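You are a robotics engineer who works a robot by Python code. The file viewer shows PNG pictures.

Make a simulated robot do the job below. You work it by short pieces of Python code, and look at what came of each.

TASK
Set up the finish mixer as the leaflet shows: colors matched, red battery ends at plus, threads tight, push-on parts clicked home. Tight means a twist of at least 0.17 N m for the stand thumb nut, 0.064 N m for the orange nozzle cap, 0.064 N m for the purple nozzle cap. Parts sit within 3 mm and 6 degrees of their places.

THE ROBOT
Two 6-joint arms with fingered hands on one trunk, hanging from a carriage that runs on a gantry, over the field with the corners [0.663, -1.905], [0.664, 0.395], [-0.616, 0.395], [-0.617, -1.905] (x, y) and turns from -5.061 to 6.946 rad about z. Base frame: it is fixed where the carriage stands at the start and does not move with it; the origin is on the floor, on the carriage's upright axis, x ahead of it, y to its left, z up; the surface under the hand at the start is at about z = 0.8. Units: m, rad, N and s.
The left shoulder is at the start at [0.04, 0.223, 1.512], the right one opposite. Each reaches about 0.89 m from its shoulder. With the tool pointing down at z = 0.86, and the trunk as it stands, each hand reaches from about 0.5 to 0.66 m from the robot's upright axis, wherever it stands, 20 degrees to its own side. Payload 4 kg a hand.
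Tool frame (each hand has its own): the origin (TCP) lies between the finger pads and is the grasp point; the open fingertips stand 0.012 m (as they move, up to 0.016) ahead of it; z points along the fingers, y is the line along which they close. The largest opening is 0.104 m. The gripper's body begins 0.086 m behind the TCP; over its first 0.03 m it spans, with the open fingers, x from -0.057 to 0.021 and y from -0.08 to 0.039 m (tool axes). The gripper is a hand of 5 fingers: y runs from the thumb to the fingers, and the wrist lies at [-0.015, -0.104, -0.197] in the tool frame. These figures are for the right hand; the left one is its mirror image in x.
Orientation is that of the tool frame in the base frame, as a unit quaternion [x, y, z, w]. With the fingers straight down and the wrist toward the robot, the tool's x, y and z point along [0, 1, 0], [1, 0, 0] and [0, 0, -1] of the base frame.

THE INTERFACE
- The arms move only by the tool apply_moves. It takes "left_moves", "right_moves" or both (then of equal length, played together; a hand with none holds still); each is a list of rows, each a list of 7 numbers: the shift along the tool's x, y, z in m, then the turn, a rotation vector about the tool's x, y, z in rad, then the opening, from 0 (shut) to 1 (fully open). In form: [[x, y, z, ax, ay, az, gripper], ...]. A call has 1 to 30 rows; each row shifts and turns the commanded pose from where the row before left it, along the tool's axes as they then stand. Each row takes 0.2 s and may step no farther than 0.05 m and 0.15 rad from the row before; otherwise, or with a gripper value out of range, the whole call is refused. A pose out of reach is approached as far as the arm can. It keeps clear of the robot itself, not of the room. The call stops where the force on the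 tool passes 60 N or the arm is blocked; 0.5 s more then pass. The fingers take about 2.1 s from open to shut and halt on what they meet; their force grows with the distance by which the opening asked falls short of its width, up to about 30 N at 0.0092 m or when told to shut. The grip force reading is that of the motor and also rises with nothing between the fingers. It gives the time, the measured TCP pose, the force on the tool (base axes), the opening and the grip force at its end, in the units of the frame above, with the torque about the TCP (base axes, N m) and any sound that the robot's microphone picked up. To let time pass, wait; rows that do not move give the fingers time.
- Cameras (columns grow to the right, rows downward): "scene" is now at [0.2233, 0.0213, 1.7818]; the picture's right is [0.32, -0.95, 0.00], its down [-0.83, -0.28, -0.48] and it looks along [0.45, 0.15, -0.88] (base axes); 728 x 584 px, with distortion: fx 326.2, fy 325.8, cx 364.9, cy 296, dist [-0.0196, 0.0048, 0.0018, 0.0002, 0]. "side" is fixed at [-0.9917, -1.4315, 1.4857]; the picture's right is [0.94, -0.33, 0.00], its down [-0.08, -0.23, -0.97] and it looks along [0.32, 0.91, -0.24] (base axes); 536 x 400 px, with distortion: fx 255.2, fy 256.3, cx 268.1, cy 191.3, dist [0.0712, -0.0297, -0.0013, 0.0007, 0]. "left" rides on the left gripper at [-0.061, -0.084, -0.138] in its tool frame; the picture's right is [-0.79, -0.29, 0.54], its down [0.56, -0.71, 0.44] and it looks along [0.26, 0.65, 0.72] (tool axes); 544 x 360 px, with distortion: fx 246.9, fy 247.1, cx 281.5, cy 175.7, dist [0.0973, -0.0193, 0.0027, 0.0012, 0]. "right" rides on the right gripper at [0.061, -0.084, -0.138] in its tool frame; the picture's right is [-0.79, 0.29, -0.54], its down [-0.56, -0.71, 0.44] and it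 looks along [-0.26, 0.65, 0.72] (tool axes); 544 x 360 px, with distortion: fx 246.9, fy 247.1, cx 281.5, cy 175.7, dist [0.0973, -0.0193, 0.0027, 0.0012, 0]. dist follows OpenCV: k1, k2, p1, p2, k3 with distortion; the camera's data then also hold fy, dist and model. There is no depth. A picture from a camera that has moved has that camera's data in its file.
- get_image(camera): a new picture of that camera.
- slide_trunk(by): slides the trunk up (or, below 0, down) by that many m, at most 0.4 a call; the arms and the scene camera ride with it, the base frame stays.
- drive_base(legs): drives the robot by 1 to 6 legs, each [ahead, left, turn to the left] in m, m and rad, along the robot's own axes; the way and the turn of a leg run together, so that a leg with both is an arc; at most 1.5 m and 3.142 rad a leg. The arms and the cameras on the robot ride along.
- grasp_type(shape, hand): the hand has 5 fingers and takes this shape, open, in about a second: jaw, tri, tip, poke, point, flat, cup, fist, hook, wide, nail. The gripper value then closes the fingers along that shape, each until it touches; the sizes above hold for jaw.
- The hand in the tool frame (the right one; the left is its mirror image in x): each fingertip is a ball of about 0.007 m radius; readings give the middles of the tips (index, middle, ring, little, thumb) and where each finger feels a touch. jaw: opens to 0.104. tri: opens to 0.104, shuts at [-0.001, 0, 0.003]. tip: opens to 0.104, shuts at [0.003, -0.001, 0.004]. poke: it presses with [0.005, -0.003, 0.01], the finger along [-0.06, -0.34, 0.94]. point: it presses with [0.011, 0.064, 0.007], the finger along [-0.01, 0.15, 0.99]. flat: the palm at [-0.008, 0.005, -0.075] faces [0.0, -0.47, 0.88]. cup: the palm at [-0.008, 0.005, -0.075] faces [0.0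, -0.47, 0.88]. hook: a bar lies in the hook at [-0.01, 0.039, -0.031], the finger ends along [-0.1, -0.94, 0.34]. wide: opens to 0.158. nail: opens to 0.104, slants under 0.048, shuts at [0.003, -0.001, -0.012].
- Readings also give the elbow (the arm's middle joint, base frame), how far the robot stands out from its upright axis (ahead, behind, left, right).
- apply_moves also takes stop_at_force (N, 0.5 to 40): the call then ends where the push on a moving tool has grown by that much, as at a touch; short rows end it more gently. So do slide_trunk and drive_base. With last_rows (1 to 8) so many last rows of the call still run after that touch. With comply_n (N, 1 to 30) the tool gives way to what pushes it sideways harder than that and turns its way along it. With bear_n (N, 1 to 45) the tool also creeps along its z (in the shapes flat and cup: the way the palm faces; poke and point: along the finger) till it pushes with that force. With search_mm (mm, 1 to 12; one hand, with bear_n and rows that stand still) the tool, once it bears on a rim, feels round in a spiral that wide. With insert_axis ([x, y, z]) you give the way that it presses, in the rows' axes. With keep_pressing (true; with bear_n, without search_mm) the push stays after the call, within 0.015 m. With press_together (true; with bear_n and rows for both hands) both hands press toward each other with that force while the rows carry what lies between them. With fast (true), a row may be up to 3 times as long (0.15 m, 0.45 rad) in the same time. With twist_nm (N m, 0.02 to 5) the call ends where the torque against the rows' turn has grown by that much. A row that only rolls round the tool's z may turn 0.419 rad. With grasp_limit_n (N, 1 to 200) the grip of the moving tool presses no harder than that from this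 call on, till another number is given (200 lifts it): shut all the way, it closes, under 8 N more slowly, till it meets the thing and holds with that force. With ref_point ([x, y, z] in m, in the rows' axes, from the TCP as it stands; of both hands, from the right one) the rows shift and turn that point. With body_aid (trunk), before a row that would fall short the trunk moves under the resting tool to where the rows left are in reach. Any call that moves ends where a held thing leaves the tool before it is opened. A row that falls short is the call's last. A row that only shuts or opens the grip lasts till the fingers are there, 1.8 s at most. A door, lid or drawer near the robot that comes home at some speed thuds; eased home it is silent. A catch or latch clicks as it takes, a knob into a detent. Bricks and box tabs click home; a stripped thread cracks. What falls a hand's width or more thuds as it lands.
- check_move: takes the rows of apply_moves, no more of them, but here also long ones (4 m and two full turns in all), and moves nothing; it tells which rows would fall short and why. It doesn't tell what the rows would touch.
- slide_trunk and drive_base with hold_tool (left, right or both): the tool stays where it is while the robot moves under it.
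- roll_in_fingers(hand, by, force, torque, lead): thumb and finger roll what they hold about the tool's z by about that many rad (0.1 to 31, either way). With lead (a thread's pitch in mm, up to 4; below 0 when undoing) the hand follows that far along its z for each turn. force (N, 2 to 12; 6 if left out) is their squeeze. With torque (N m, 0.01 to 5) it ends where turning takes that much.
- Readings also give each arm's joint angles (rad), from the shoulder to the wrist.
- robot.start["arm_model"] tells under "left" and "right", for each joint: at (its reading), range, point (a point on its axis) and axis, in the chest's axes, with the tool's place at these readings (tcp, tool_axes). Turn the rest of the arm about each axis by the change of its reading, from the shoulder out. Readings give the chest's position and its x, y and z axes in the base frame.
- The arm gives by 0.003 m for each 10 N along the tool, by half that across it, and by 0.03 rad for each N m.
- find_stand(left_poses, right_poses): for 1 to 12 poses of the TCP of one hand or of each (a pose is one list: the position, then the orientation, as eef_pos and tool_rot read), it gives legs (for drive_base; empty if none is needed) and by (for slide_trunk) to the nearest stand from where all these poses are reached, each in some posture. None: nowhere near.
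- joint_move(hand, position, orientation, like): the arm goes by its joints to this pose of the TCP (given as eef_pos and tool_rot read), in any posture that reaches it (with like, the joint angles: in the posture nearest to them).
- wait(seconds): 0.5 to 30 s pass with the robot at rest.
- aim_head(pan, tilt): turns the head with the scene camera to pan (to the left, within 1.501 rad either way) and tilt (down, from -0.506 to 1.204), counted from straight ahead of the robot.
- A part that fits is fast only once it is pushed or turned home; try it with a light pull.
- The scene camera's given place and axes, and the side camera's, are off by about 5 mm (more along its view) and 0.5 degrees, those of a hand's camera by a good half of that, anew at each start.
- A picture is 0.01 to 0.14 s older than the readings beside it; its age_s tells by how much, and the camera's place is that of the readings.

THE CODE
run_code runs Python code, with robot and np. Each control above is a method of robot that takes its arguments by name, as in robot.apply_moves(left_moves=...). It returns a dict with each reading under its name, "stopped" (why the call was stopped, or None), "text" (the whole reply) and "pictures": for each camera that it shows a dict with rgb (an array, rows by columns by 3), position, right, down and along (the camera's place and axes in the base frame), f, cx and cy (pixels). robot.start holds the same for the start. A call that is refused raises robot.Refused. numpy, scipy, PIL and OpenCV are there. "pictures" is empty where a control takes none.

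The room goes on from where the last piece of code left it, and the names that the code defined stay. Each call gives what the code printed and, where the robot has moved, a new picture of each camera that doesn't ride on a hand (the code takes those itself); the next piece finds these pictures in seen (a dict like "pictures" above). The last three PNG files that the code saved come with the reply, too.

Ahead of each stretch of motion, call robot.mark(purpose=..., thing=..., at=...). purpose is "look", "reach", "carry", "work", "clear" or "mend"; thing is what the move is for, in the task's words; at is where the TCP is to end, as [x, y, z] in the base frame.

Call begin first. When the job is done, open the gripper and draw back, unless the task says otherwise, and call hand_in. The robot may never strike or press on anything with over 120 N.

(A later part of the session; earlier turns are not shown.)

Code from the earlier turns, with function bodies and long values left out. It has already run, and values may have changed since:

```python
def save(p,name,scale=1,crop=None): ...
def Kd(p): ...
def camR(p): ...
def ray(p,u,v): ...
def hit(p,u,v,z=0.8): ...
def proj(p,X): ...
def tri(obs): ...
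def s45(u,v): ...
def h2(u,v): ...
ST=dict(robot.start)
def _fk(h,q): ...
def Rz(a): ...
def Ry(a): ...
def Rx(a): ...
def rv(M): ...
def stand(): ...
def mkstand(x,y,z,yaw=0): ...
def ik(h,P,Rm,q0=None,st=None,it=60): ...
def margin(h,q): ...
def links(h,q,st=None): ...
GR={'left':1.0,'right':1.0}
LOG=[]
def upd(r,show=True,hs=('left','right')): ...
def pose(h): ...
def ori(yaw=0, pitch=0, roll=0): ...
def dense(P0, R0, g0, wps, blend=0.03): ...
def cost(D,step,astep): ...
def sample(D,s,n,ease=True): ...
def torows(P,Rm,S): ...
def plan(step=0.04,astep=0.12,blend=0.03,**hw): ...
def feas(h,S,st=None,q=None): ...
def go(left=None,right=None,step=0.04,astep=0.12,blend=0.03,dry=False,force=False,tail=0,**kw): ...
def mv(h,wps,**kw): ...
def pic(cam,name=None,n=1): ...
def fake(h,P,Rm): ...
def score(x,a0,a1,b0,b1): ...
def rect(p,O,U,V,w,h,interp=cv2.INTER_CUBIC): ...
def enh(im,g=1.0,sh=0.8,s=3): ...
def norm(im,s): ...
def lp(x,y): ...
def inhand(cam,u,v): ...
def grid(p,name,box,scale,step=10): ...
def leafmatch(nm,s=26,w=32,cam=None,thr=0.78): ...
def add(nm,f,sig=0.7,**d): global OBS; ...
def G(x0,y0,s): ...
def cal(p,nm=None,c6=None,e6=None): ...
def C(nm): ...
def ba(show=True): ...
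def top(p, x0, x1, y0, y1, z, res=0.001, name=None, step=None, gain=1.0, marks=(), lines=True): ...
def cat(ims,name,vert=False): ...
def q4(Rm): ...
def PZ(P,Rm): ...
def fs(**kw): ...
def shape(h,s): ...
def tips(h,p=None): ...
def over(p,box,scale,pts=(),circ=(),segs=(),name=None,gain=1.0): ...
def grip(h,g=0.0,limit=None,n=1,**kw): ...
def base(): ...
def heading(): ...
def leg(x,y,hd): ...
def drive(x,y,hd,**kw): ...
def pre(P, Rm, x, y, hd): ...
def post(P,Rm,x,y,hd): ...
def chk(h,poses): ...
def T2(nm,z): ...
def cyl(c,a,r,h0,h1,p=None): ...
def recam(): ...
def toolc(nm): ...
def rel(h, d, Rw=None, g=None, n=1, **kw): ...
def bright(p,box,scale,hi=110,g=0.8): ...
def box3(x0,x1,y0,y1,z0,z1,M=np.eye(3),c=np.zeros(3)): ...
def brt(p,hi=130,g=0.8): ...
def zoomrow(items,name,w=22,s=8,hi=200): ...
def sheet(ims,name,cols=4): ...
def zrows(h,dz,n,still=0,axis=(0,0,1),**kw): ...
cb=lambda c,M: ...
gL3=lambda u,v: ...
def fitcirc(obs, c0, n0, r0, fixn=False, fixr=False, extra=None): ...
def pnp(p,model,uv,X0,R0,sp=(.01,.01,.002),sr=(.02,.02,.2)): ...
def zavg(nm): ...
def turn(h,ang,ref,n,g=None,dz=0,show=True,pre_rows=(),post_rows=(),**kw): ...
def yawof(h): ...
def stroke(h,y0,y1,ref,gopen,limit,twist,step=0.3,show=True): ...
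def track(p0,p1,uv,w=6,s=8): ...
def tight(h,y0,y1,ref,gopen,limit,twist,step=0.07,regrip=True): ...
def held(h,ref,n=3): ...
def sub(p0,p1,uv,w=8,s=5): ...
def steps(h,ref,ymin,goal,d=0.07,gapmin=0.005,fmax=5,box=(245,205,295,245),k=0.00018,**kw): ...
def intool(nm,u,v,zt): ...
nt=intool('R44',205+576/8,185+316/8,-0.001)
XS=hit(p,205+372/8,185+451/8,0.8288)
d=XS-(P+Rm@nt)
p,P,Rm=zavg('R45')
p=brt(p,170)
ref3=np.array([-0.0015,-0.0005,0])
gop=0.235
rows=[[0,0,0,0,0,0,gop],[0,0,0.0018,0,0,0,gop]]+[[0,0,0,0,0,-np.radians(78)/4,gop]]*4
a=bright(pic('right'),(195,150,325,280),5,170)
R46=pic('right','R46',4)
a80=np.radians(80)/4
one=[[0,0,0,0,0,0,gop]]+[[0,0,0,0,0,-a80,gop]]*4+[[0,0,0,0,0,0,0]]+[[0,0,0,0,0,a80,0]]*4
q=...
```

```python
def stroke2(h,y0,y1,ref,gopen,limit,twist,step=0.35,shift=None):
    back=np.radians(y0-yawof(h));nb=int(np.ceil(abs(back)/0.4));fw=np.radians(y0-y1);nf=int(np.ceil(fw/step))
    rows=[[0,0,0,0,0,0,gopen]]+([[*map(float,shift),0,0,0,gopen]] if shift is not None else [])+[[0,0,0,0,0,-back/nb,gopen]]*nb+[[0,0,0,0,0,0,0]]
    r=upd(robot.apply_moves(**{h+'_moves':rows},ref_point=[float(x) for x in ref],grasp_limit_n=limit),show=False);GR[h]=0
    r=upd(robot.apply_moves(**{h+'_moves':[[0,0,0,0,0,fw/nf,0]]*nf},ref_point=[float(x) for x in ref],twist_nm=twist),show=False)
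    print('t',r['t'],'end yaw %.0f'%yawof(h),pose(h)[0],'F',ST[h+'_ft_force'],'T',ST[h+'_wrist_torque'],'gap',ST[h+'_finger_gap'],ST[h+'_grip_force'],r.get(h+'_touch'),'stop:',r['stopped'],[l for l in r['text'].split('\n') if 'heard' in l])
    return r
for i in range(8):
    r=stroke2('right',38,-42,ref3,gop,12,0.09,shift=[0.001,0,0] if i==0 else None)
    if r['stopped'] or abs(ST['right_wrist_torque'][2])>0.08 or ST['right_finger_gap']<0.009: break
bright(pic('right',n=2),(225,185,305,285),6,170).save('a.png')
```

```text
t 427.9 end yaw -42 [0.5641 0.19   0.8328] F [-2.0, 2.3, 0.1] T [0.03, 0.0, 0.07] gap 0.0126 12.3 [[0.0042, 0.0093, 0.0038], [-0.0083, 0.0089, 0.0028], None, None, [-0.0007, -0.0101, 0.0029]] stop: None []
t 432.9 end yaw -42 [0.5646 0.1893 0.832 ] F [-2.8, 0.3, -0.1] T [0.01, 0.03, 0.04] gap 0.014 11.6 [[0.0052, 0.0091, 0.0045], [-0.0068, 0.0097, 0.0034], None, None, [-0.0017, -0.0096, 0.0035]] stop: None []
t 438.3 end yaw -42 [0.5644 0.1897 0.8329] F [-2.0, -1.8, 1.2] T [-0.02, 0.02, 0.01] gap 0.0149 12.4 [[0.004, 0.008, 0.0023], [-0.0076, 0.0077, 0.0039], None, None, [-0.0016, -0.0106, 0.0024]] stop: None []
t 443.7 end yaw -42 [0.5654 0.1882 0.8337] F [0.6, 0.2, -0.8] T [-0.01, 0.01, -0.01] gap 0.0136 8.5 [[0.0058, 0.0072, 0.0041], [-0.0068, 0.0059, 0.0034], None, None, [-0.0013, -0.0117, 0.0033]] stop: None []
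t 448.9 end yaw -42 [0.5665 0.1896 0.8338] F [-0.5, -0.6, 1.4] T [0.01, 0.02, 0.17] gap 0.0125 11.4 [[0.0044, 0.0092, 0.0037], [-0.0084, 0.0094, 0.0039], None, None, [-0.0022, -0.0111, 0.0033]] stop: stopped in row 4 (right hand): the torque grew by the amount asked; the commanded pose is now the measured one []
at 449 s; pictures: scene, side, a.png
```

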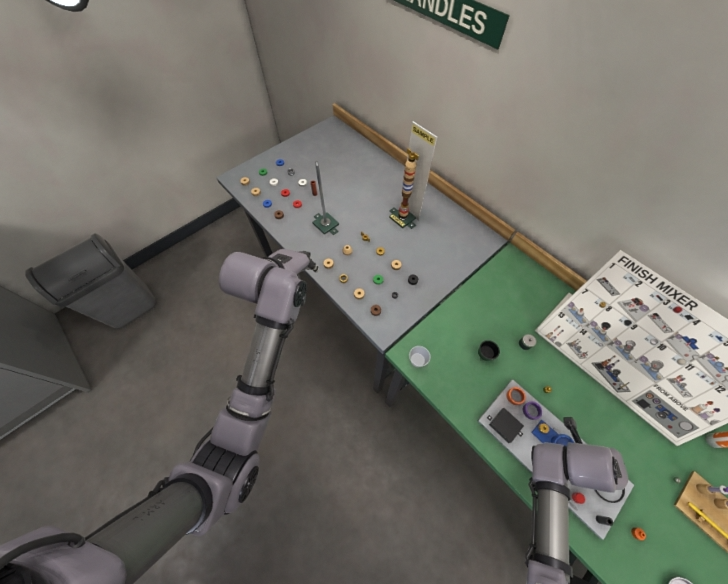

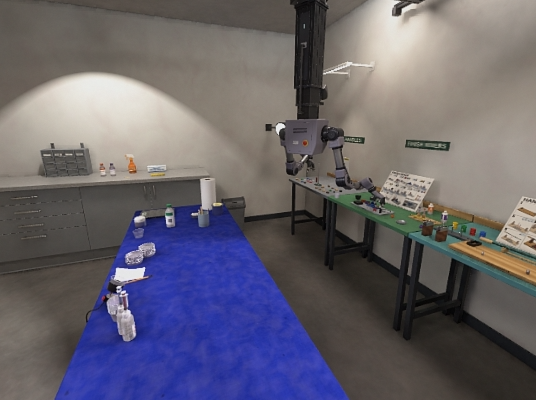

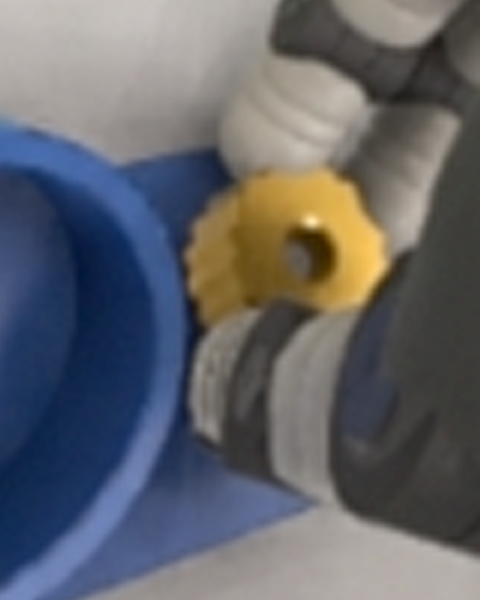

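```python
print([(l.get('t'),x) for l in LOG for x in l['text'].split('\n') if 'heard' in x])
back=np.radians(30-yawof('right'))
rows=[[0,0,0,0,0,0,gop],[0,0,0.001,0,0,0,gop]]+[[0,0,0,0,0,-back/4,gop]]*4+[[0,0,0,0,0,0,0]]*5
upd(robot.apply_moves(right_moves=rows,ref_point=[-0.0015,-0.001,0],grasp_limit_n=25),hs=('right',));GR['right']=0
out=steps('right',[-0.0015,-0.0015,0],-25,0.24)
```

```text
[(60.5, 'heard: snap'), (79.5, 'heard: snap')]
t 453.2 stopped: None | right joints allow a turn about the tool's z of: [3.142, -1.745]
  right P [0.5624 0.1917 0.8334] rot [ 0.3 -0.2 29.6] F [-0.4, 0.0, -0.5] T [0.01, 0.01, -0.02] gap 0.0115 grip 22.1
    right_mean force: [-0.12, 0.36, 0.08]
    right_touch: [[0.004, 0.0066, 0.0036], [-0.0083, 0.0076, 0.0038], -, -, [0.001, -0.0124, 0.0029]]
yaw 25.7 T 0.068 [-3.1, 1.7, 0.1] 0.0114 25.2 [True, True, False, False, True] []
yaw 21.8 T 0.156 [-2.2, 1.5, 0.4] 0.0107 24.5 [True, True, False, False, True] []
yaw 18.1 T 0.094 [-0.2, 3.5, -0.7] 0.0106 25.2 [True, True, False, False, True] []
yaw 14.1 T 0.104 [-0.1, 3.2, 0.0] 0.0105 25.0 [True, True, False, False, True] []
yaw 10.2 T 0.165 [0.3, 4.3, 0.7] 0.0105 24.8 [True, True, False, False, True] []
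yaw 6.0 T 0.195 [0.5, 3.6, 0.0] 0.0105 24.7 [True, True, False, False, True] []
yaw 1.9 T 0.161 [2.2, 2.8, 0.2] 0.0105 24.9 [True, True, False, False, True] []
yaw -2.1 T 0.037 [8.2, 5.6, 0.4] 0.0103 25.5 [False, True, False, False, True] []
abort
at 458 s; pictures: scene, side, a.png
```

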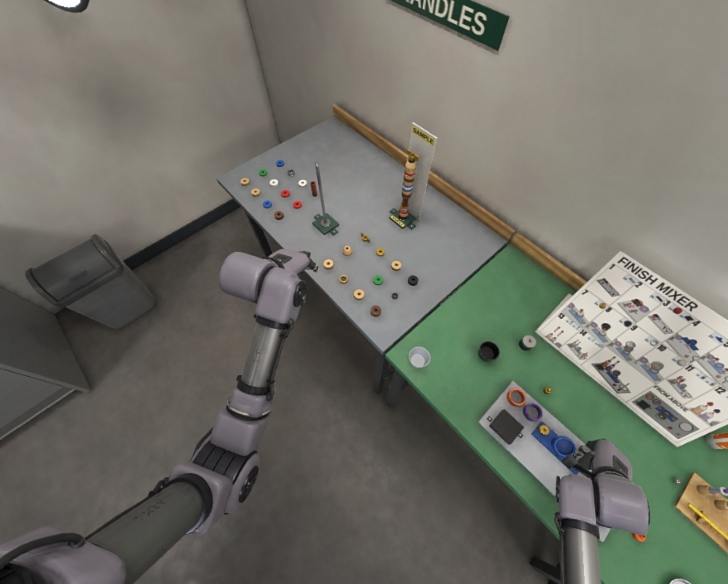

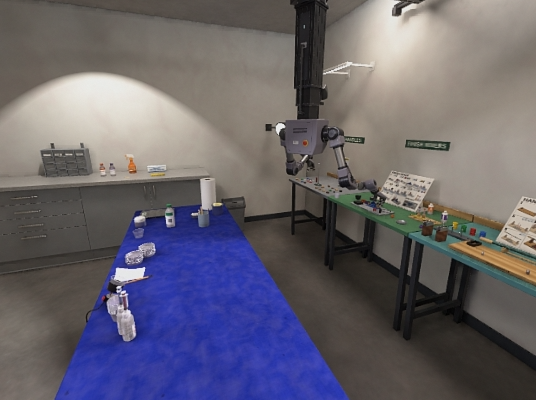

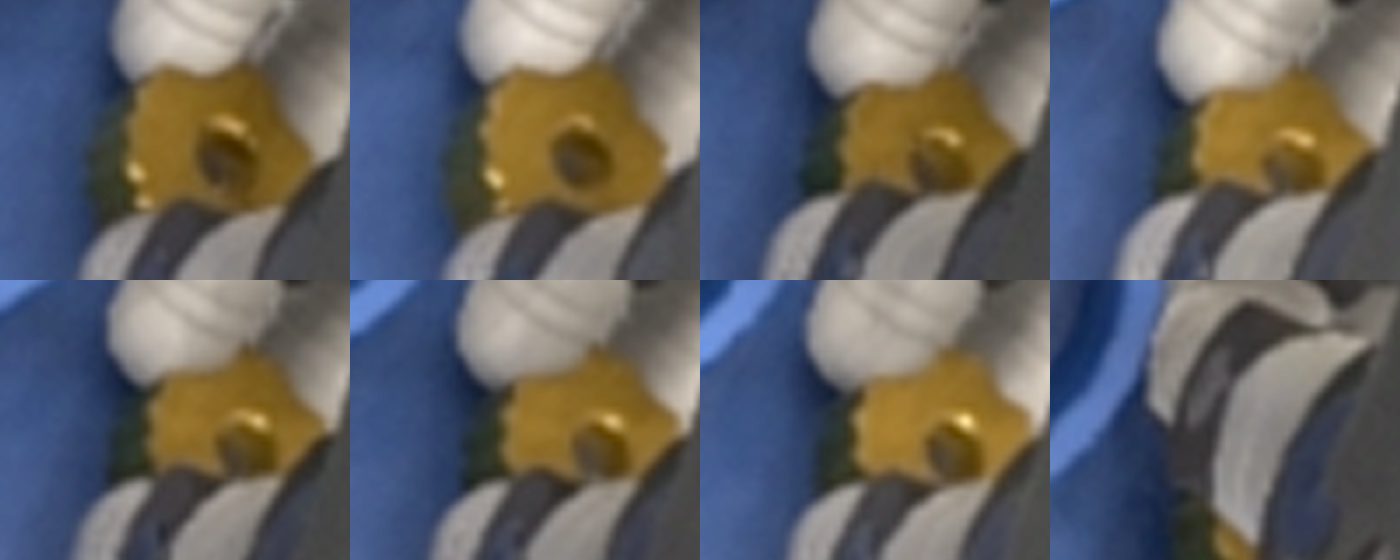

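```python
robot.mark(purpose="mend",thing="stand thumb nut",at=[0.564,0.190,0.832])
P,Rm=pose('right');print(P)
Rn=ori(25);Pt=np.array([0.564,0.188,0])-Rn@[-0.0015,-0.002,0];Pt[2]=0.858
upd(robot.apply_moves(right_moves=[[0,0,-0.008,0,0,0,0.02],[0,0,-0.008,0,0,0,0.1]]),hs=('right',));GR['right']=0.1
mv('right',[(Pt,Rn,0.27)],step=0.02,tail=1)
R47=pic('right','R47',4);p,P,Rm=zavg('R47');p=brt(p,170);print(P,ST['right_fingertips'])
ci,sg=cyl([0.564,0.188,0.82],[0,0,1],0.011,0,0.012,p)
over(p,(195,175,315,295),6,circ=ci,name='a.png')
```

```text
[0.5687 0.1965 0.8347]
t 459.3 stopped: None | right joints allow a turn about the tool's z of: [2.618, -2.618]
  right P [0.5643 0.1931 0.848 ] rot [ 0.2  0.2 -2.3] F [-0.5, 0.0, 0.3] T [-0.03, 0.01, -0.01] gap 0.0084 grip 0.1
t 460.9 stopped: None | right joints allow a turn about the tool's z of: [3.142, -2.618]
  right P [0.5665 0.1906 0.8594] rot [ 0.1  0.1 25.2] F [0.3, -0.7, 0.0] T [0.04, -0.02, 0.02] gap 0.0276 grip 0.0
[0.5663 0.1904 0.8592] [[0.0066, 0.0213, 0.0042], [-0.0097, 0.0207, 0.0044], [-0.0262, -0.0074, -0.0542], [-0.0417, -0.0096, -0.0619], [-0.0007, -0.0217, 0.0034]]
at 461 s; pictures: scene, side, a.png
```

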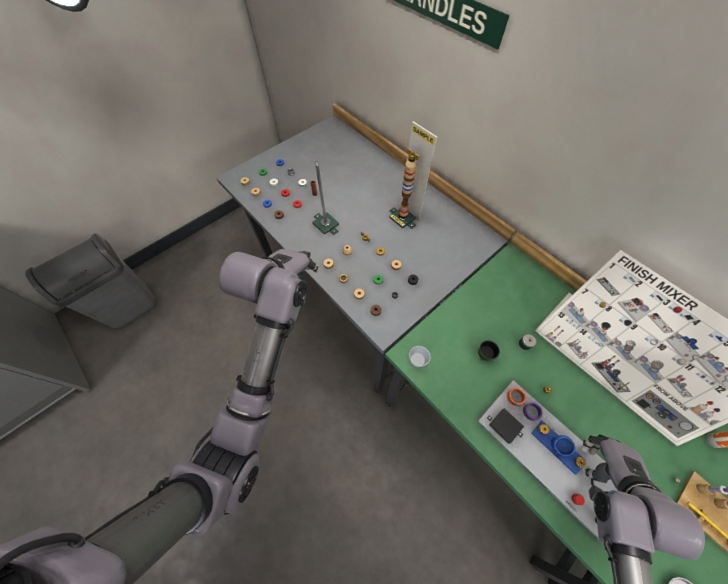

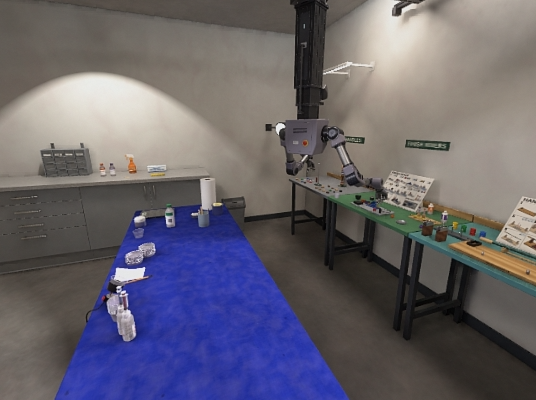

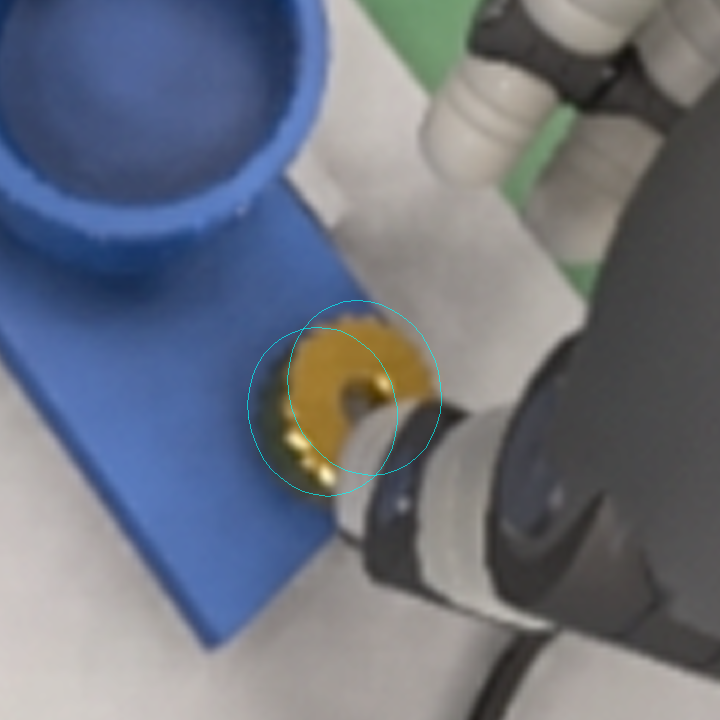

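```python
robot.mark(purpose="work",thing="stand thumb nut",at=[0.565,0.189,0.832])
p,P,Rm=zavg('R47');X=hit(p,195+363/6,175+403/6,0.8315);print(X)
d=X-(P+Rm@[0.0,-0.003,0]);d[2]=0.8305-P[2]
rel('right',d,n=5,g=0.27,stop_at_force=2)
grip('right',0.0,limit=30,n=5)
a=bright(pic('right',n=2),(225,185,305,285),5,170)
r=turn('right',0.5,[-0.0003,-0.004,0],5,twist_nm=0.25)
cat([a,bright(pic('right',n=2),(225,185,305,285),5,170)],'a.png')
if ST['right_finger_gap']>0.003 and np.hypot(*ST['right_ft_force'][:2])<6: held('right',[-0.0003,-0.004,0],3)
```

```text
[0.5624 0.1866 0.8315]
t 462.9 stopped: stopped in row 5 (right hand): the force on the tool changed by as much as was asked; the commanded pose now lies on the row's line, as far along as the tool got | right joints allow a turn about the tool's z of: [2.967, -1.92] | stopped in row 5 (right hand): the force on the tool changed by as much as was asked; the commanded pose now lies on the row's line, as far along as the tool got
  right P [0.5636 0.1885 0.8322] rot [ 0.1  0.1 25. ] F [0.2, -0.3, 0.6] T [0.02, 0.01, 0.02] gap 0.0282 grip 0.1
    right_touch: [-, -, -, -, [0.0037, -0.024, 0.0108]]
t 465.2 stopped: None | right joints allow a turn about the tool's z of: [2.967, -1.92]
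  right P [0.5642 0.1869 0.8323] rot [ 0.  -0.2 25.2] F [0.8, -0.8, 0.5] T [0.01, -0.02, 0.0] gap 0.0078 grip 25.0
    right_mean force: [-0.32, -0.3, 1.09]
    right_touch: [[0.0042, 0.0063, 0.0038], [-0.0072, 0.0045, 0.0038], -, -, [0.0001, -0.014, 0.0031]]
   tips [[0.006, 0.0113, 0.0041], [-0.0094, 0.0064, 0.0041]] [0.0006, -0.018, 0.0031]
t 466.7 stopped: None | right joints allow a turn about the tool's z of: [2.443, -2.443]
  right P [0.5638 0.1821 0.8315] rot [-0.2 -0.2 -3.8] F [0.0, -5.9, 0.2] T [0.03, -0.15, 0.06] gap 0.006 grip 30.1
    right_touch: [[0.0074, 0.0081, 0.0042], [-0.0059, 0.0001, 0.0048], -, -, [-0.0012, -0.0124, 0.0022]]
twist held [-0.069 -0.001  0.03 ] mean -0.013 yaw -3.8 [[0.0077, 0.0084, 0.006], None, None, None, [0.0002, -0.0115, 0.0013]]
at 468 s; pictures: scene, side, a.png
```

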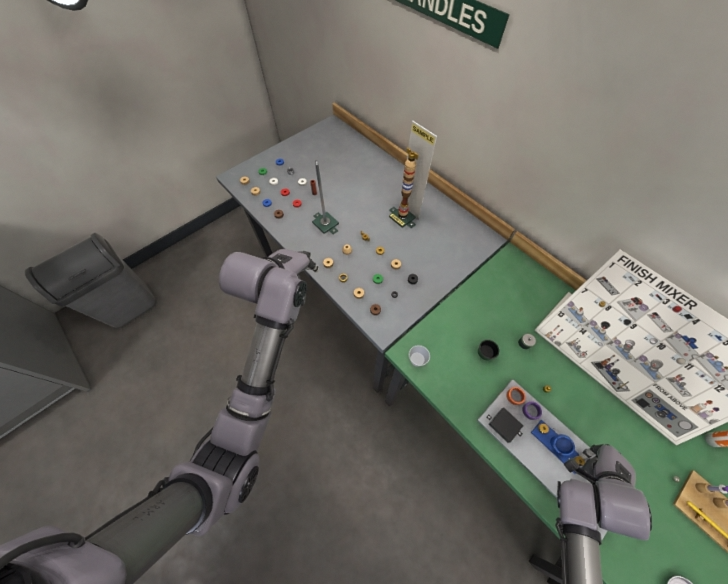

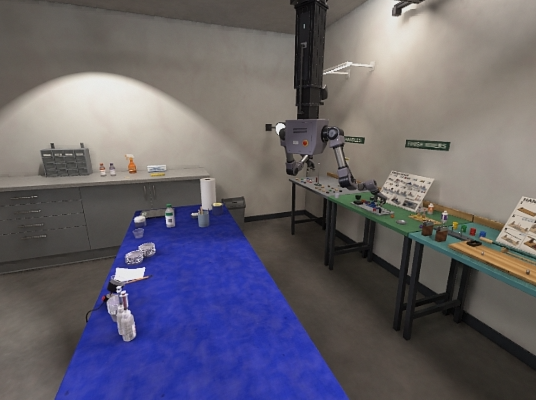

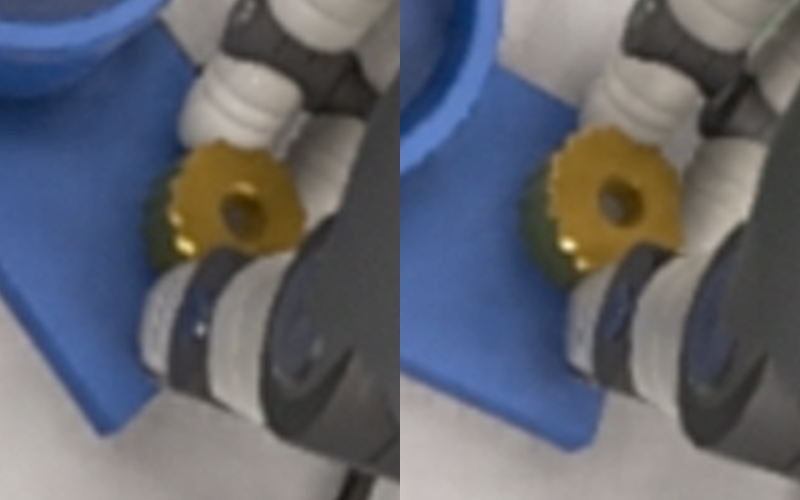

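```python
robot.mark(purpose="mend",thing="stand thumb nut",at=[0.564,0.188,0.8325])
grip('right',0.26,n=2)
R48=pic('right','R48',3);bright(R48,(225,185,305,285),6,170).save('a.png')
print(toolc('R48')[0])
```

```text
t 471.0 stopped: None | right joints allow a turn about the tool's z of: [2.618, -2.443]
  right P [0.5621 0.1828 0.8315] rot [-0.2 -0.1 -3.8] F [0.0, 0.0, -0.4] T [0.04, 0.0, -0.02] gap 0.0277 grip 0.0
    right_mean force: [-1.0, -1.68, 0.96]
   tips [[0.0071, 0.0216, 0.0045], [-0.0101, 0.0214, 0.0038]] [-0.0003, -0.0208, 0.0029]
[0.5622 0.182  0.8337]
at 471 s; pictures: scene, side, a.png
```

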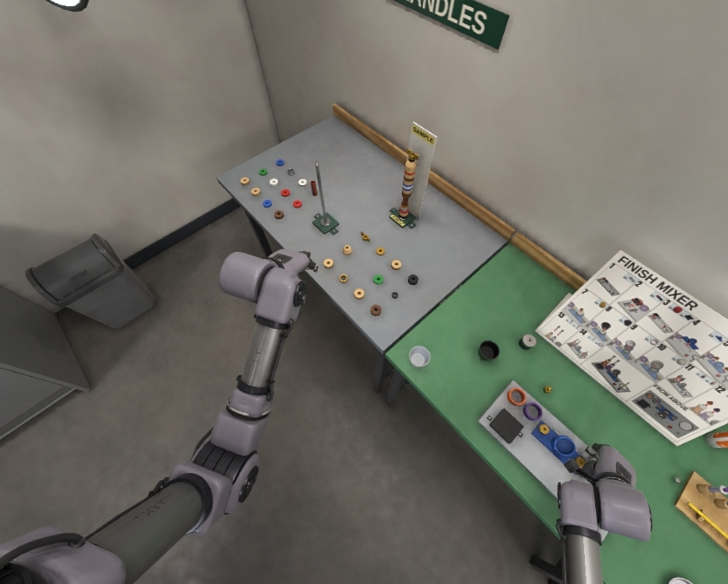

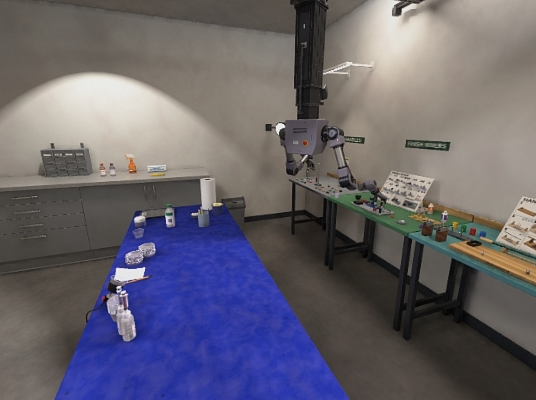

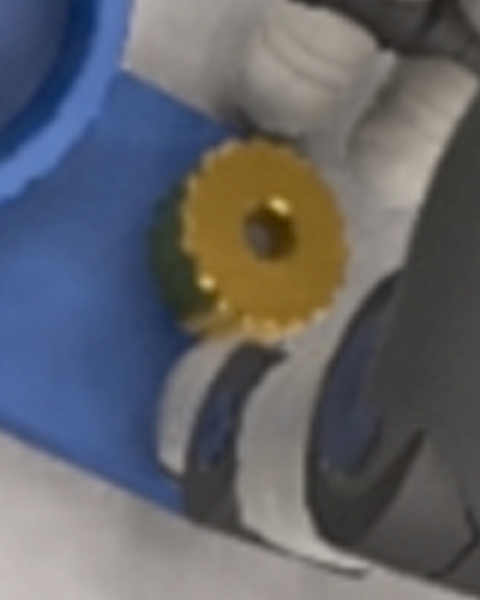

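```python
robot.mark(purpose="work",thing="stand thumb nut",at=[0.564,0.188,0.8325])
c=intool('R48',225+269/6,185+234/6,0.0005);print(c)
ref3=np.array([-0.0015,-0.0012,0]);s=c-ref3
back=np.radians(32-yawof('right'))
rows=[[float(s[0]),float(s[1]),-0.0005,0,0,0,0.26]]+[[0,0,0,0,0,-back/2,0.26]]*2+[[0,0,0,0,0,0,0]]*4
upd(robot.apply_moves(right_moves=rows,ref_point=list(map(float,ref3)),grasp_limit_n=17),hs=('right',));GR['right']=0
a=bright(pic('right',n=2),(225,185,305,285),5,170)
r=turn('right',0.8,ref3,3,twist_nm=0.21)
cat([a,bright(pic('right',n=2),(225,185,305,285),5,170)],'a.png')
```

```text
[ 0.0031 -0.0015  0.0005]
t 474.2 stopped: None | right joints allow a turn about the tool's z of: [3.142, -1.745]
  right P [0.564  0.192  0.8324] rot [ 0.2  0.1 32. ] F [-0.7, 0.5, -0.5] T [0.02, -0.03, -0.01] gap 0.0108 grip 11.9
    right_mean force: [0.25, -0.12, 0.03]
    right_touch: [[0.0048, 0.0042, 0.0052], [-0.0064, 0.005, 0.0041], -, -, [-0.0012, -0.0148, 0.0033]]
t 475.3 stopped: None | right joints allow a turn about the tool's z of: [2.269, -2.618]
  right P [0.568  0.1941 0.8326] rot [  0.4  -0.2 -13.6] F [5.0, 7.6, -0.4] T [0.02, -0.06, 0.06] gap 0.0101 grip 17.4
    right_touch: [[0.0012, -0.0007, 0.0006], [-0.0099, 0.0061, 0.0053], -, -, [0.0001, -0.0106, 0.0014]]
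at 475 s; pictures: scene, side, a.png
```

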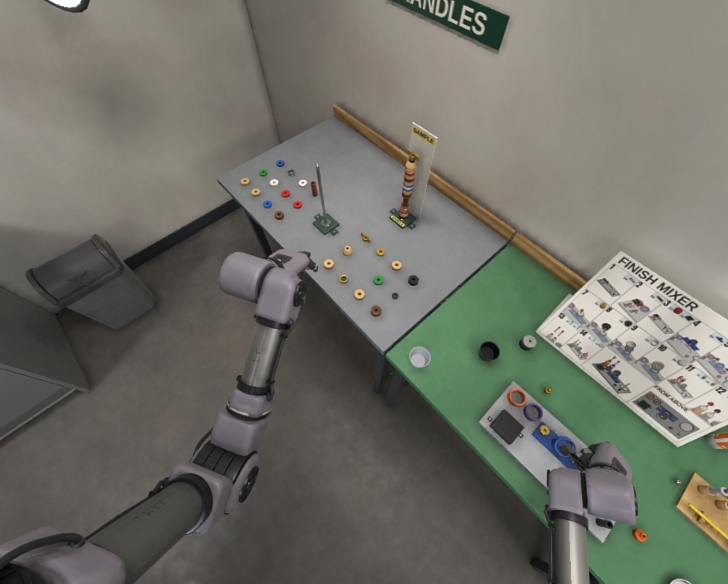

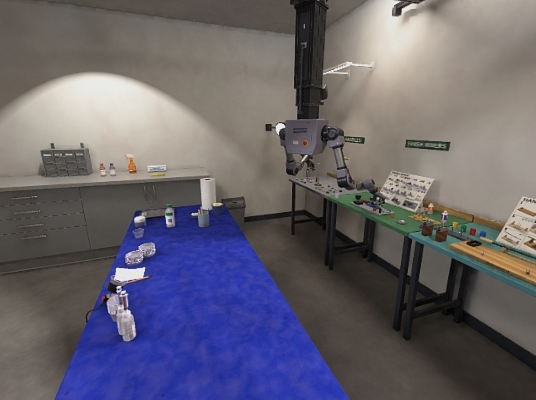

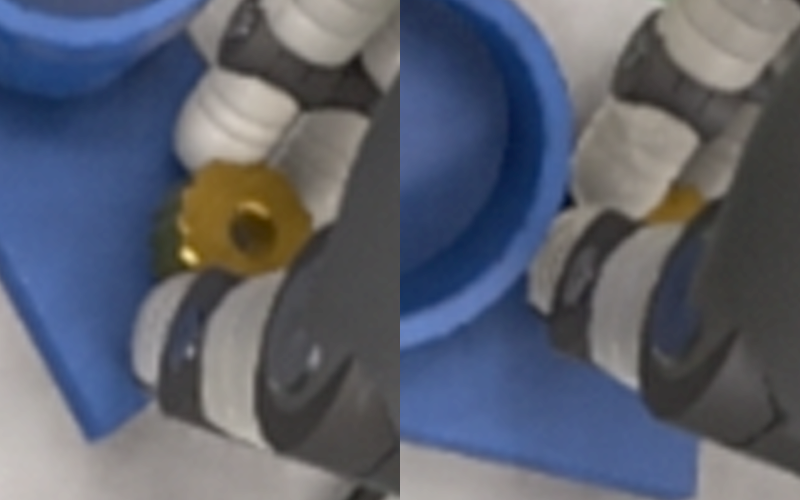

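```python
robot.mark(purpose="mend",thing="stand thumb nut",at=[0.564,0.188,0.8325])
upd(robot.apply_moves(right_moves=[[0,0,-0.007,0,0,0,0.1],[0,0,-0.007,0,0,0,0.2]]),hs=('right',));GR['right']=0.2
Rn=ori(15);Pt=np.array([0.5615,0.185,0])-Rn@[-0.001,-0.002,0];Pt[2]=0.847
mv('right',[(Pt,Rn,0.27)],step=0.02,tail=1)
R49=pic('right','R49',4);p,P,Rm=zavg('R49');p=brt(p,170);print(P,ST['right_fingertips'])
ci,sg=cyl([0.5615,0.185,0.82],[0,0,1],0.011,0,0.0115,p)
over(p,(215,185,305,275),7,circ=ci,name='a.png')
```

```text
t 476.7 stopped: None | right joints allow a turn about the tool's z of: [2.443, -2.793]
  right P [0.5661 0.1919 0.8468] rot [ -0.1  -0.1 -13.6] F [0.7, 0.3, 0.6] T [0.0, -0.01, 0.01] gap 0.0206 grip 0.1
t 478.4 stopped: None | right joints allow a turn about the tool's z of: [2.967, -2.443]
  right P [0.5625 0.1853 0.8475] rot [ 0.1  0.2 15.2] F [0.0, -0.2, -0.2] T [0.0, 0.0, 0.03] gap 0.0271 grip 0.0
[0.5631 0.1861 0.848 ] [[0.0067, 0.0218, 0.0045], [-0.0101, 0.0209, 0.004], [-0.0269, -0.0065, -0.0562], [-0.0419, -0.0091, -0.0614], [0.0007, -0.0215, 0.0036]]
at 478 s; pictures: scene, side, a.png
```

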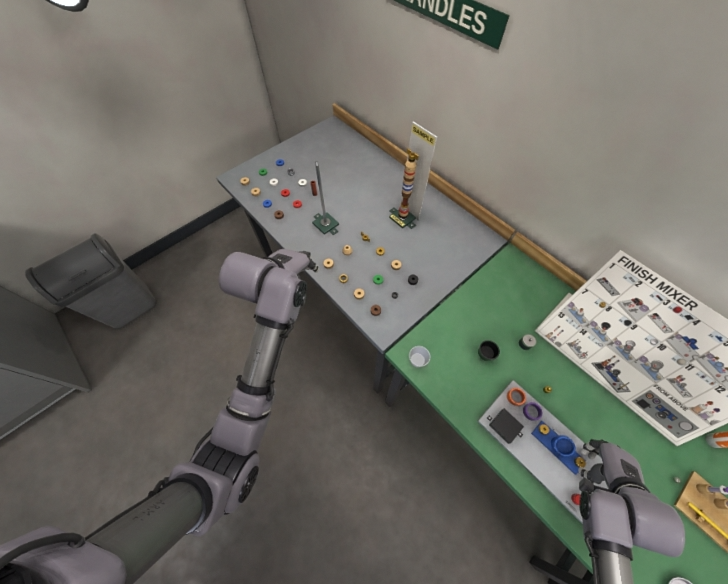

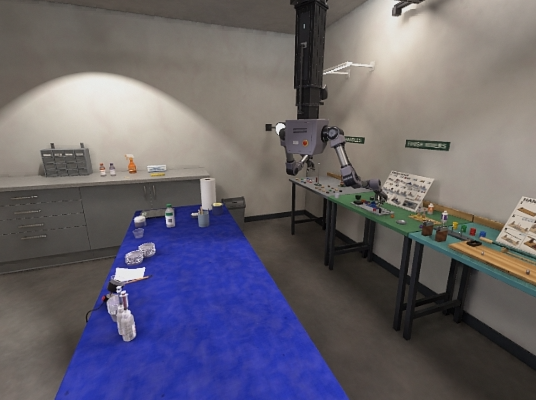

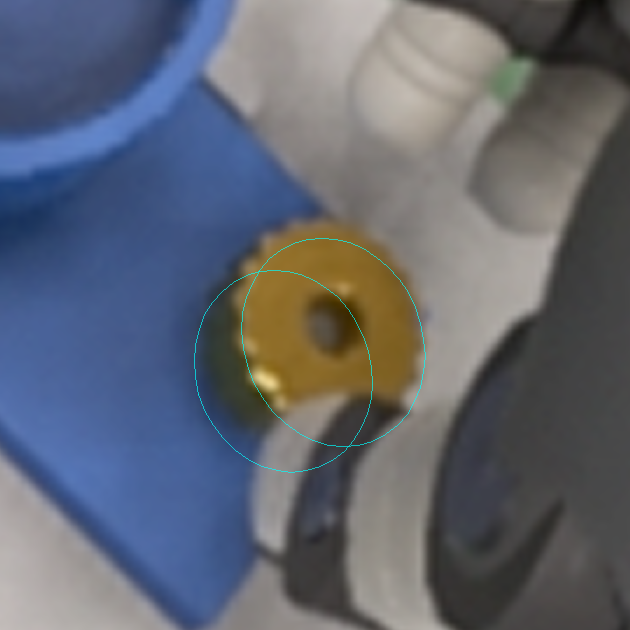

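```python
robot.mark(purpose="work",thing="stand thumb nut",at=[0.564,0.187,0.832])
p,P,Rm=zavg('R49');X=hit(p,215+333/7,185+324/7,0.8315);print(X)
refc=np.array([-0.001,-0.003,0])
d=X-(P+Rm@refc);d[2]=0.8318-P[2]
rel('right',d,n=3,g=0.27,stop_at_force=2.5)
grip('right',0.0,limit=200,n=6)
def ctr(t):
    a=np.array([x[:2] for x in(t[0],t[1],t[4])]);A=2*(a[1:]-a[0]);b=(a[1:]**2).sum(1)-(a[0]**2).sum();return np.linalg.solve(A,b)
ims=[bright(pic('right',n=2),(245,200,300,250),6,150)];Ts=[]
sx=0
for i in range(7):
    r=upd(robot.apply_moves(right_moves=[[sx,0,0,0,0,0.06,0]],ref_point=list(map(float,refc))),show=False);P,Rm=pose('right')
    F=np.array(r['right_ft_force']);Ft=Rm.T@F;t=r.get('right_touch')
    ok=t and all(t[k] is not None for k in(0,1,4));c=ctr(t) if ok else None
    T=float(-(np.array(r['right_wrist_torque'])-np.cross(Rm@refc,F))@Rm[:,2]);Ts.append(T)
    print('yaw %.1f T %.3f'%(yawof('right'),T),'Ftool',Ft.round(1),r['right_finger_gap'],r['right_grip_force'],c,t and [t[k] for k in(0,1,4)])
    ims.append(bright(pic('right',n=2),(245,200,300,250),6,150))
    if not ok or abs(Ft[0])>5.5: break
    sx=float(np.clip(0.6*(c[0]-refc[0])-0.0001*Ft[0],-0.001,0.001))
    if len(Ts)>2 and np.mean(Ts[-2:])>0.225: break
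sheet(ims,'a.png',4)
```

```text
[0.5625 0.1863 0.8315]
t 479.9 stopped: stopped in row 3 (right hand): the force on the tool changed by as much as was asked; the commanded pose now lies on the row's line, as far along as the tool got | right joints allow a turn about the tool's z of: [2.793, -2.094] | stopped in row 3 (right hand): the force on the tool changed by as much as was asked; the commanded pose now lies on the row's line, as far along as the tool got
  right P [0.5654 0.1871 0.833 ] rot [ 0.1  0.2 15.1] F [-0.3, 0.2, 0.0] T [0.02, 0.04, 0.03] gap 0.0277 grip 0.1
    right_touch: [-, -, -, -, [0.002, -0.0212, 0.0083]]
t 482.2 stopped: None | right joints allow a turn about the tool's z of: [2.793, -2.094]
  right P [0.565  0.1873 0.8326] rot [ 0.2  0.2 15. ] F [-0.5, -1.2, 1.4] T [0.06, -0.02, -0.03] gap 0.0071 grip 25.5
    right_mean force: [0.07, -0.49, 1.23]
    right_touch: [[0.0055, 0.007, 0.0061], [-0.0075, 0.0033, 0.0027], -, -, [-0.0004, -0.0145, 0.0035]]
   tips [[0.0058, 0.0099, 0.0053], [-0.01, 0.0063, 0.0033]] [-0.0013, -0.0194, 0.0034]
yaw 11.8 T 0.064 Ftool [-2.1 -0.4 -0.6] 0.0064 30.0 [ 0.0013 -0.0031] [[0.0057, 0.0064, 0.0048], [-0.0076, 0.0025, 0.0031], [-0.0013, -0.0133, 0.0029]]
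yaw 8.0 T 0.052 Ftool [-2.6  0.3 -0.3] 0.006 30.3 [-0.0001 -0.0033] [[0.005, 0.0053, 0.0052], [-0.0079, 0.0029, 0.0028], [-0.0023, -0.013, 0.0029]]
yaw 4.8 T 0.128 Ftool [-4.   0.5 -0.1] 0.0057 30.0 [ 0.0006 -0.0041] [[0.0052, 0.0057, 0.0052], [-0.0069, 0.0037, 0.0034], [-0.0018, -0.0147, 0.0028]]
yaw 1.5 T 0.206 Ftool [-4.3  0.7 -0.5] 0.0057 30.1 [ 0.001 -0.004] [[0.0056, 0.0062, 0.0052], [-0.0078, 0.0029, 0.0027], [-0.0016, -0.0149, 0.0023]]
yaw -1.8 T 0.245 Ftool [-8.   1.1 -0.8] 0.0055 30.2 [ 0.0002 -0.0041] [[0.0048, 0.0058, 0.005], [-0.0074, 0.0037, 0.003], [-0.0003, -0.015, 0.0022]]
at 486 s; pictures: scene, side, a.png
```

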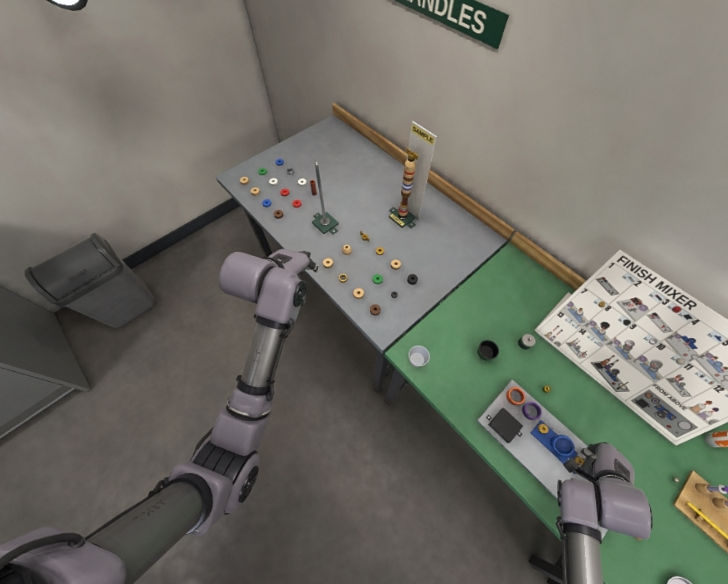

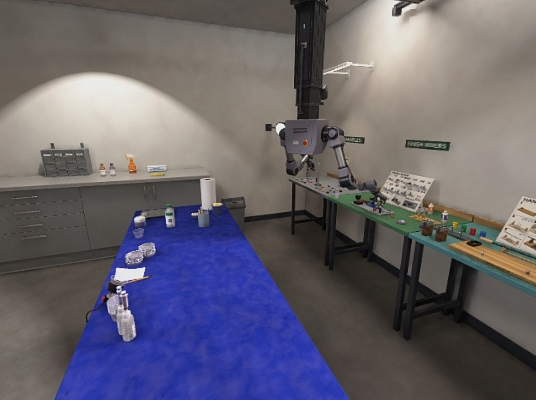

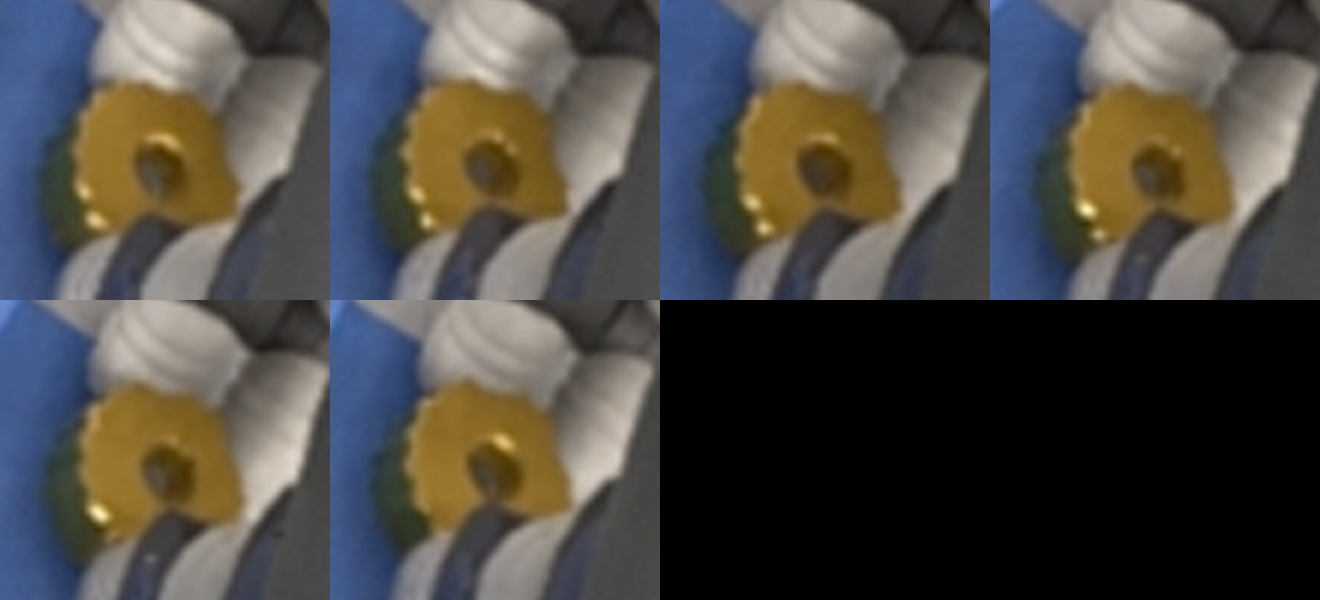

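```python
held('right',[0.0003,-0.004,0],3)
robot.mark(purpose="clear",thing="stand thumb nut",at=[0.575,0.215,0.915])
upd(robot.apply_moves(right_moves=[[-0.003,0,0,0,0,0,0.27],[0,0,0,0,0,0,0.27]]),hs=('right',));GR['right']=0.27
P,Rm=pose('right')
mv('right',[(P+[0,0,0.05],Rm,0.35),([0.59,0.205,0.925],ori(15),0.52)],blend=0.03,step=0.03)
R50=pic('right','R50',6);S14=pic('scene','S14',6)
save(R50,'a.png',2)
top(C('R50'),0.52,0.61,0.165,0.32,0.82,0.00014,gain=1.2,name='b.png')
```

```text
twist held [0.217 0.205 0.048] mean 0.157 yaw -2.1 [None, [-0.0073, -0.0011, 0.0038], None, None, None]
t 488.4 stopped: None | right joints allow a turn about the tool's z of: [2.618, -2.443]
  right P [0.5721 0.192  0.8381] rot [ 0.3 -0.6 -2.1] F [11.8, 5.5, 4.4] T [0.01, 0.02, -0.07] gap 0.0244 grip 0.1
    right_touch: [-, -, -, -, [-0.0007, -0.0113, 0.0051]]
t 490.6 stopped: None | right joints allow a turn about the tool's z of: [2.269, -2.443]
  right P [0.5827 0.1988 0.9195] rot [-0.2  0.5 14.6] F [0.9, -0.6, -0.4] T [-0.03, 0.0, 0.01] gap 0.0537 grip 0.1
at 491 s; pictures: scene, side, a.png, b.png
```

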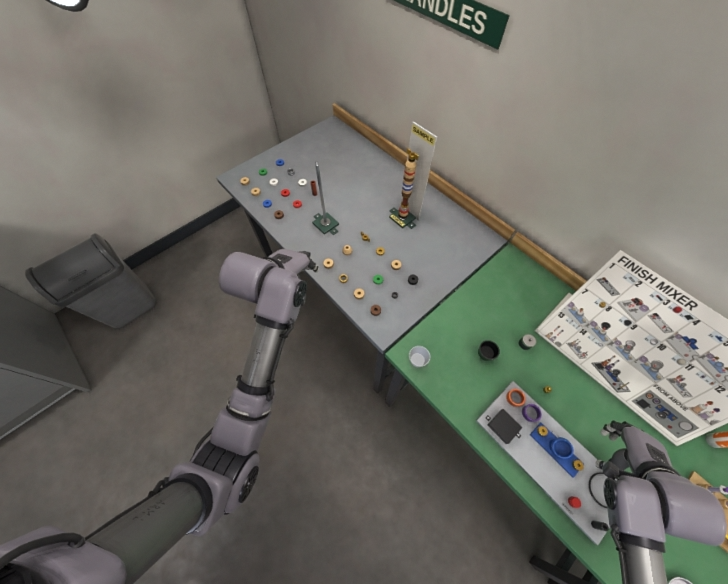

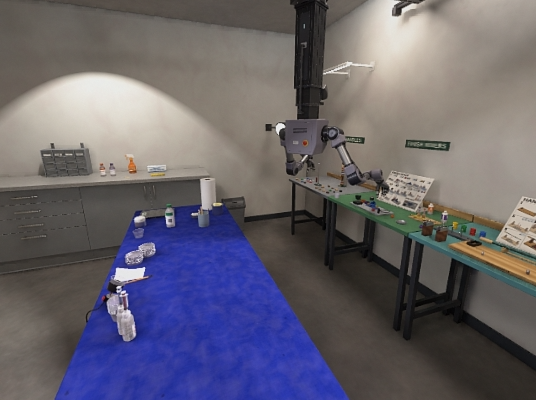

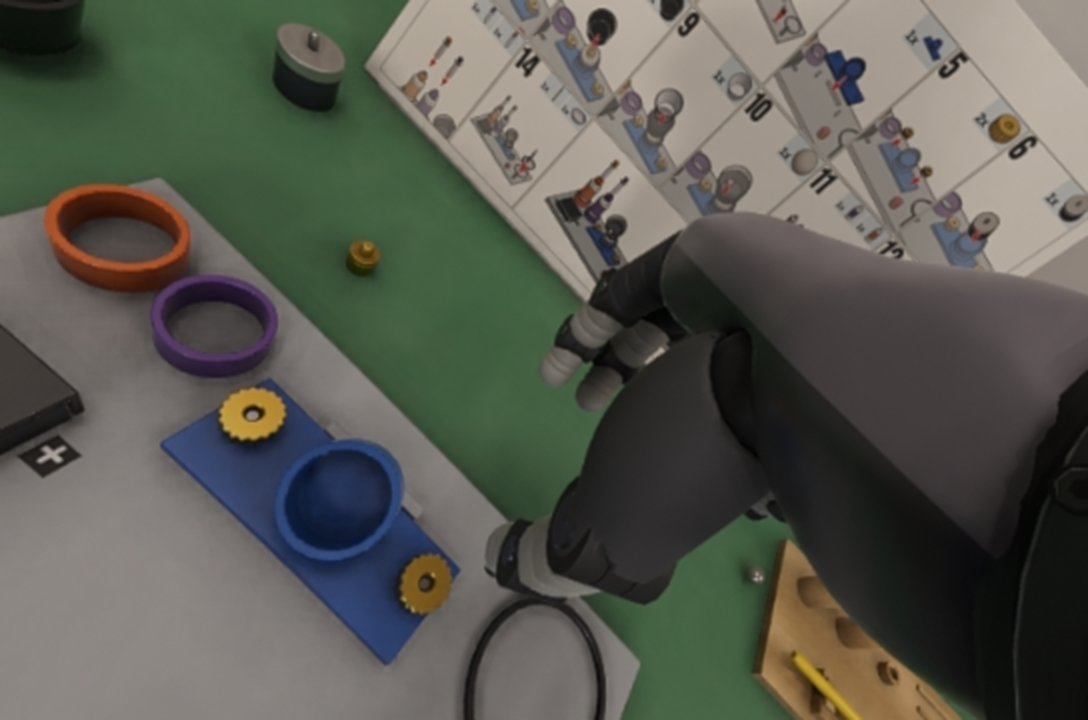

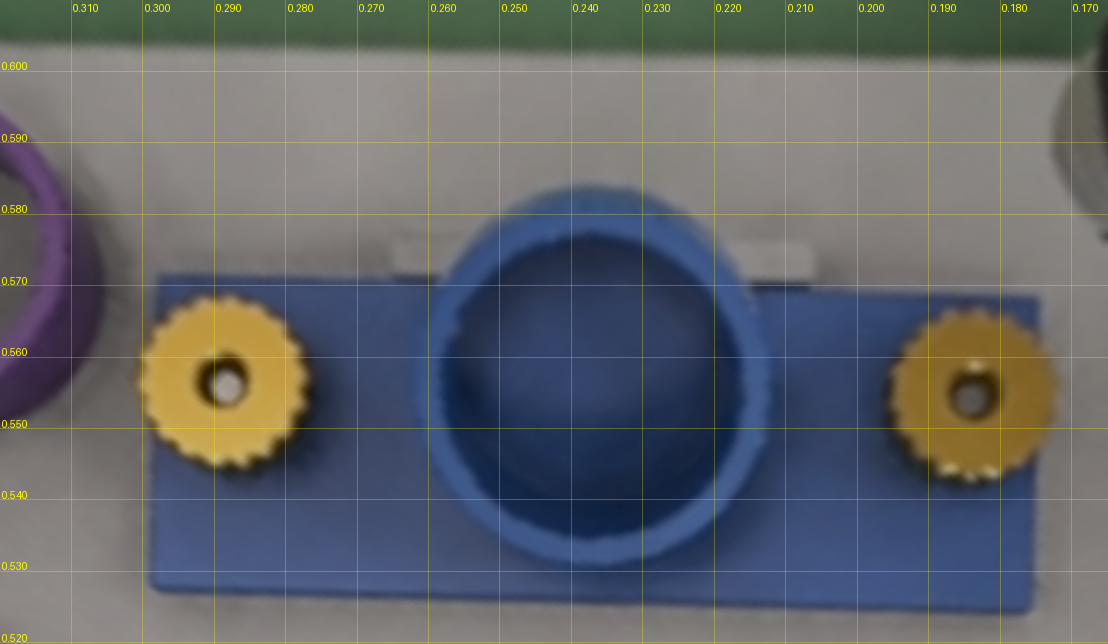

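```python
import inspect,time
p=pic('scene','S15',6);q=pic('right','R51',6);l=pic('left','L4',6)
save(p,'a.png',2)
save(q,'b.png',2)
save(l,'c.png',2)
print(ST['text'])
```

```text
t: 0.0
left_eef_pos: [0.5214, 0.2993, 1.042]
left_tool_rot: [0.707, 0.707, 0.0, -0.001]
left_ft_force: [0.8, -0.2, 0.9]
left_wrist_torque: [-0.02, -0.01, 0.0]
left_finger_gap: 0.104
left_grip_force: 0.0
left_shape: jaw
left_fingertips: [[-0.011, 0.0577, 0.0036], [0.0097, 0.0595, 0.0043], [0.0312, 0.059, -0.0002], [0.0548, 0.0545, -0.0179], [-0.0002, -0.0592, 0.0024]]
left_joint angles: [0.126, 0.091, 0.0, 1.747, 0.084, -1.227, 0.017]
left_elbow: [0.115, 0.2517, 1.1737]
right_eef_pos: [0.6345, -0.1315, 0.9811]
right_tool_rot: [0.707, 0.707, 0.0, -0.001]
right_ft_force: [0.0, 0.3, -0.7]
right_wrist_torque: [-0.01, 0.0, -0.03]
right_finger_gap: 0.1034
right_grip_force: 0.0
right_shape: jaw
right_fingertips: [[0.0103, 0.058, 0.0023], [-0.0099, 0.0589, 0.0035], [-0.031, 0.0596, 0.0004], [-0.0551, 0.0554, -0.018], [-0.0001, -0.0593, 0.0018]]
right_joint angles: [0.476, -0.257, 0.0, 0.981, -0.344, -0.838, 0.19]
right_elbow: [0.2216, -0.1369, 1.2314]
trunk travel left (down, up): [-0.685, 0.115]
robot x, y, heading: [-0.0012, -0.0001, 0.002]
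stands out: [0.71, 0.094, 0.362, 0.291]
chest position: [-0.001, 0.0011, 1.5118]
chest axes: [[1.0, 0.0, 0.0], [0.0, 1.0, 0.0], [0.0, 0.0, 1.0]]
head pan, tilt: [0.325, 1.07]
at 491 s; pictures: a.png, b.png, c.png
```

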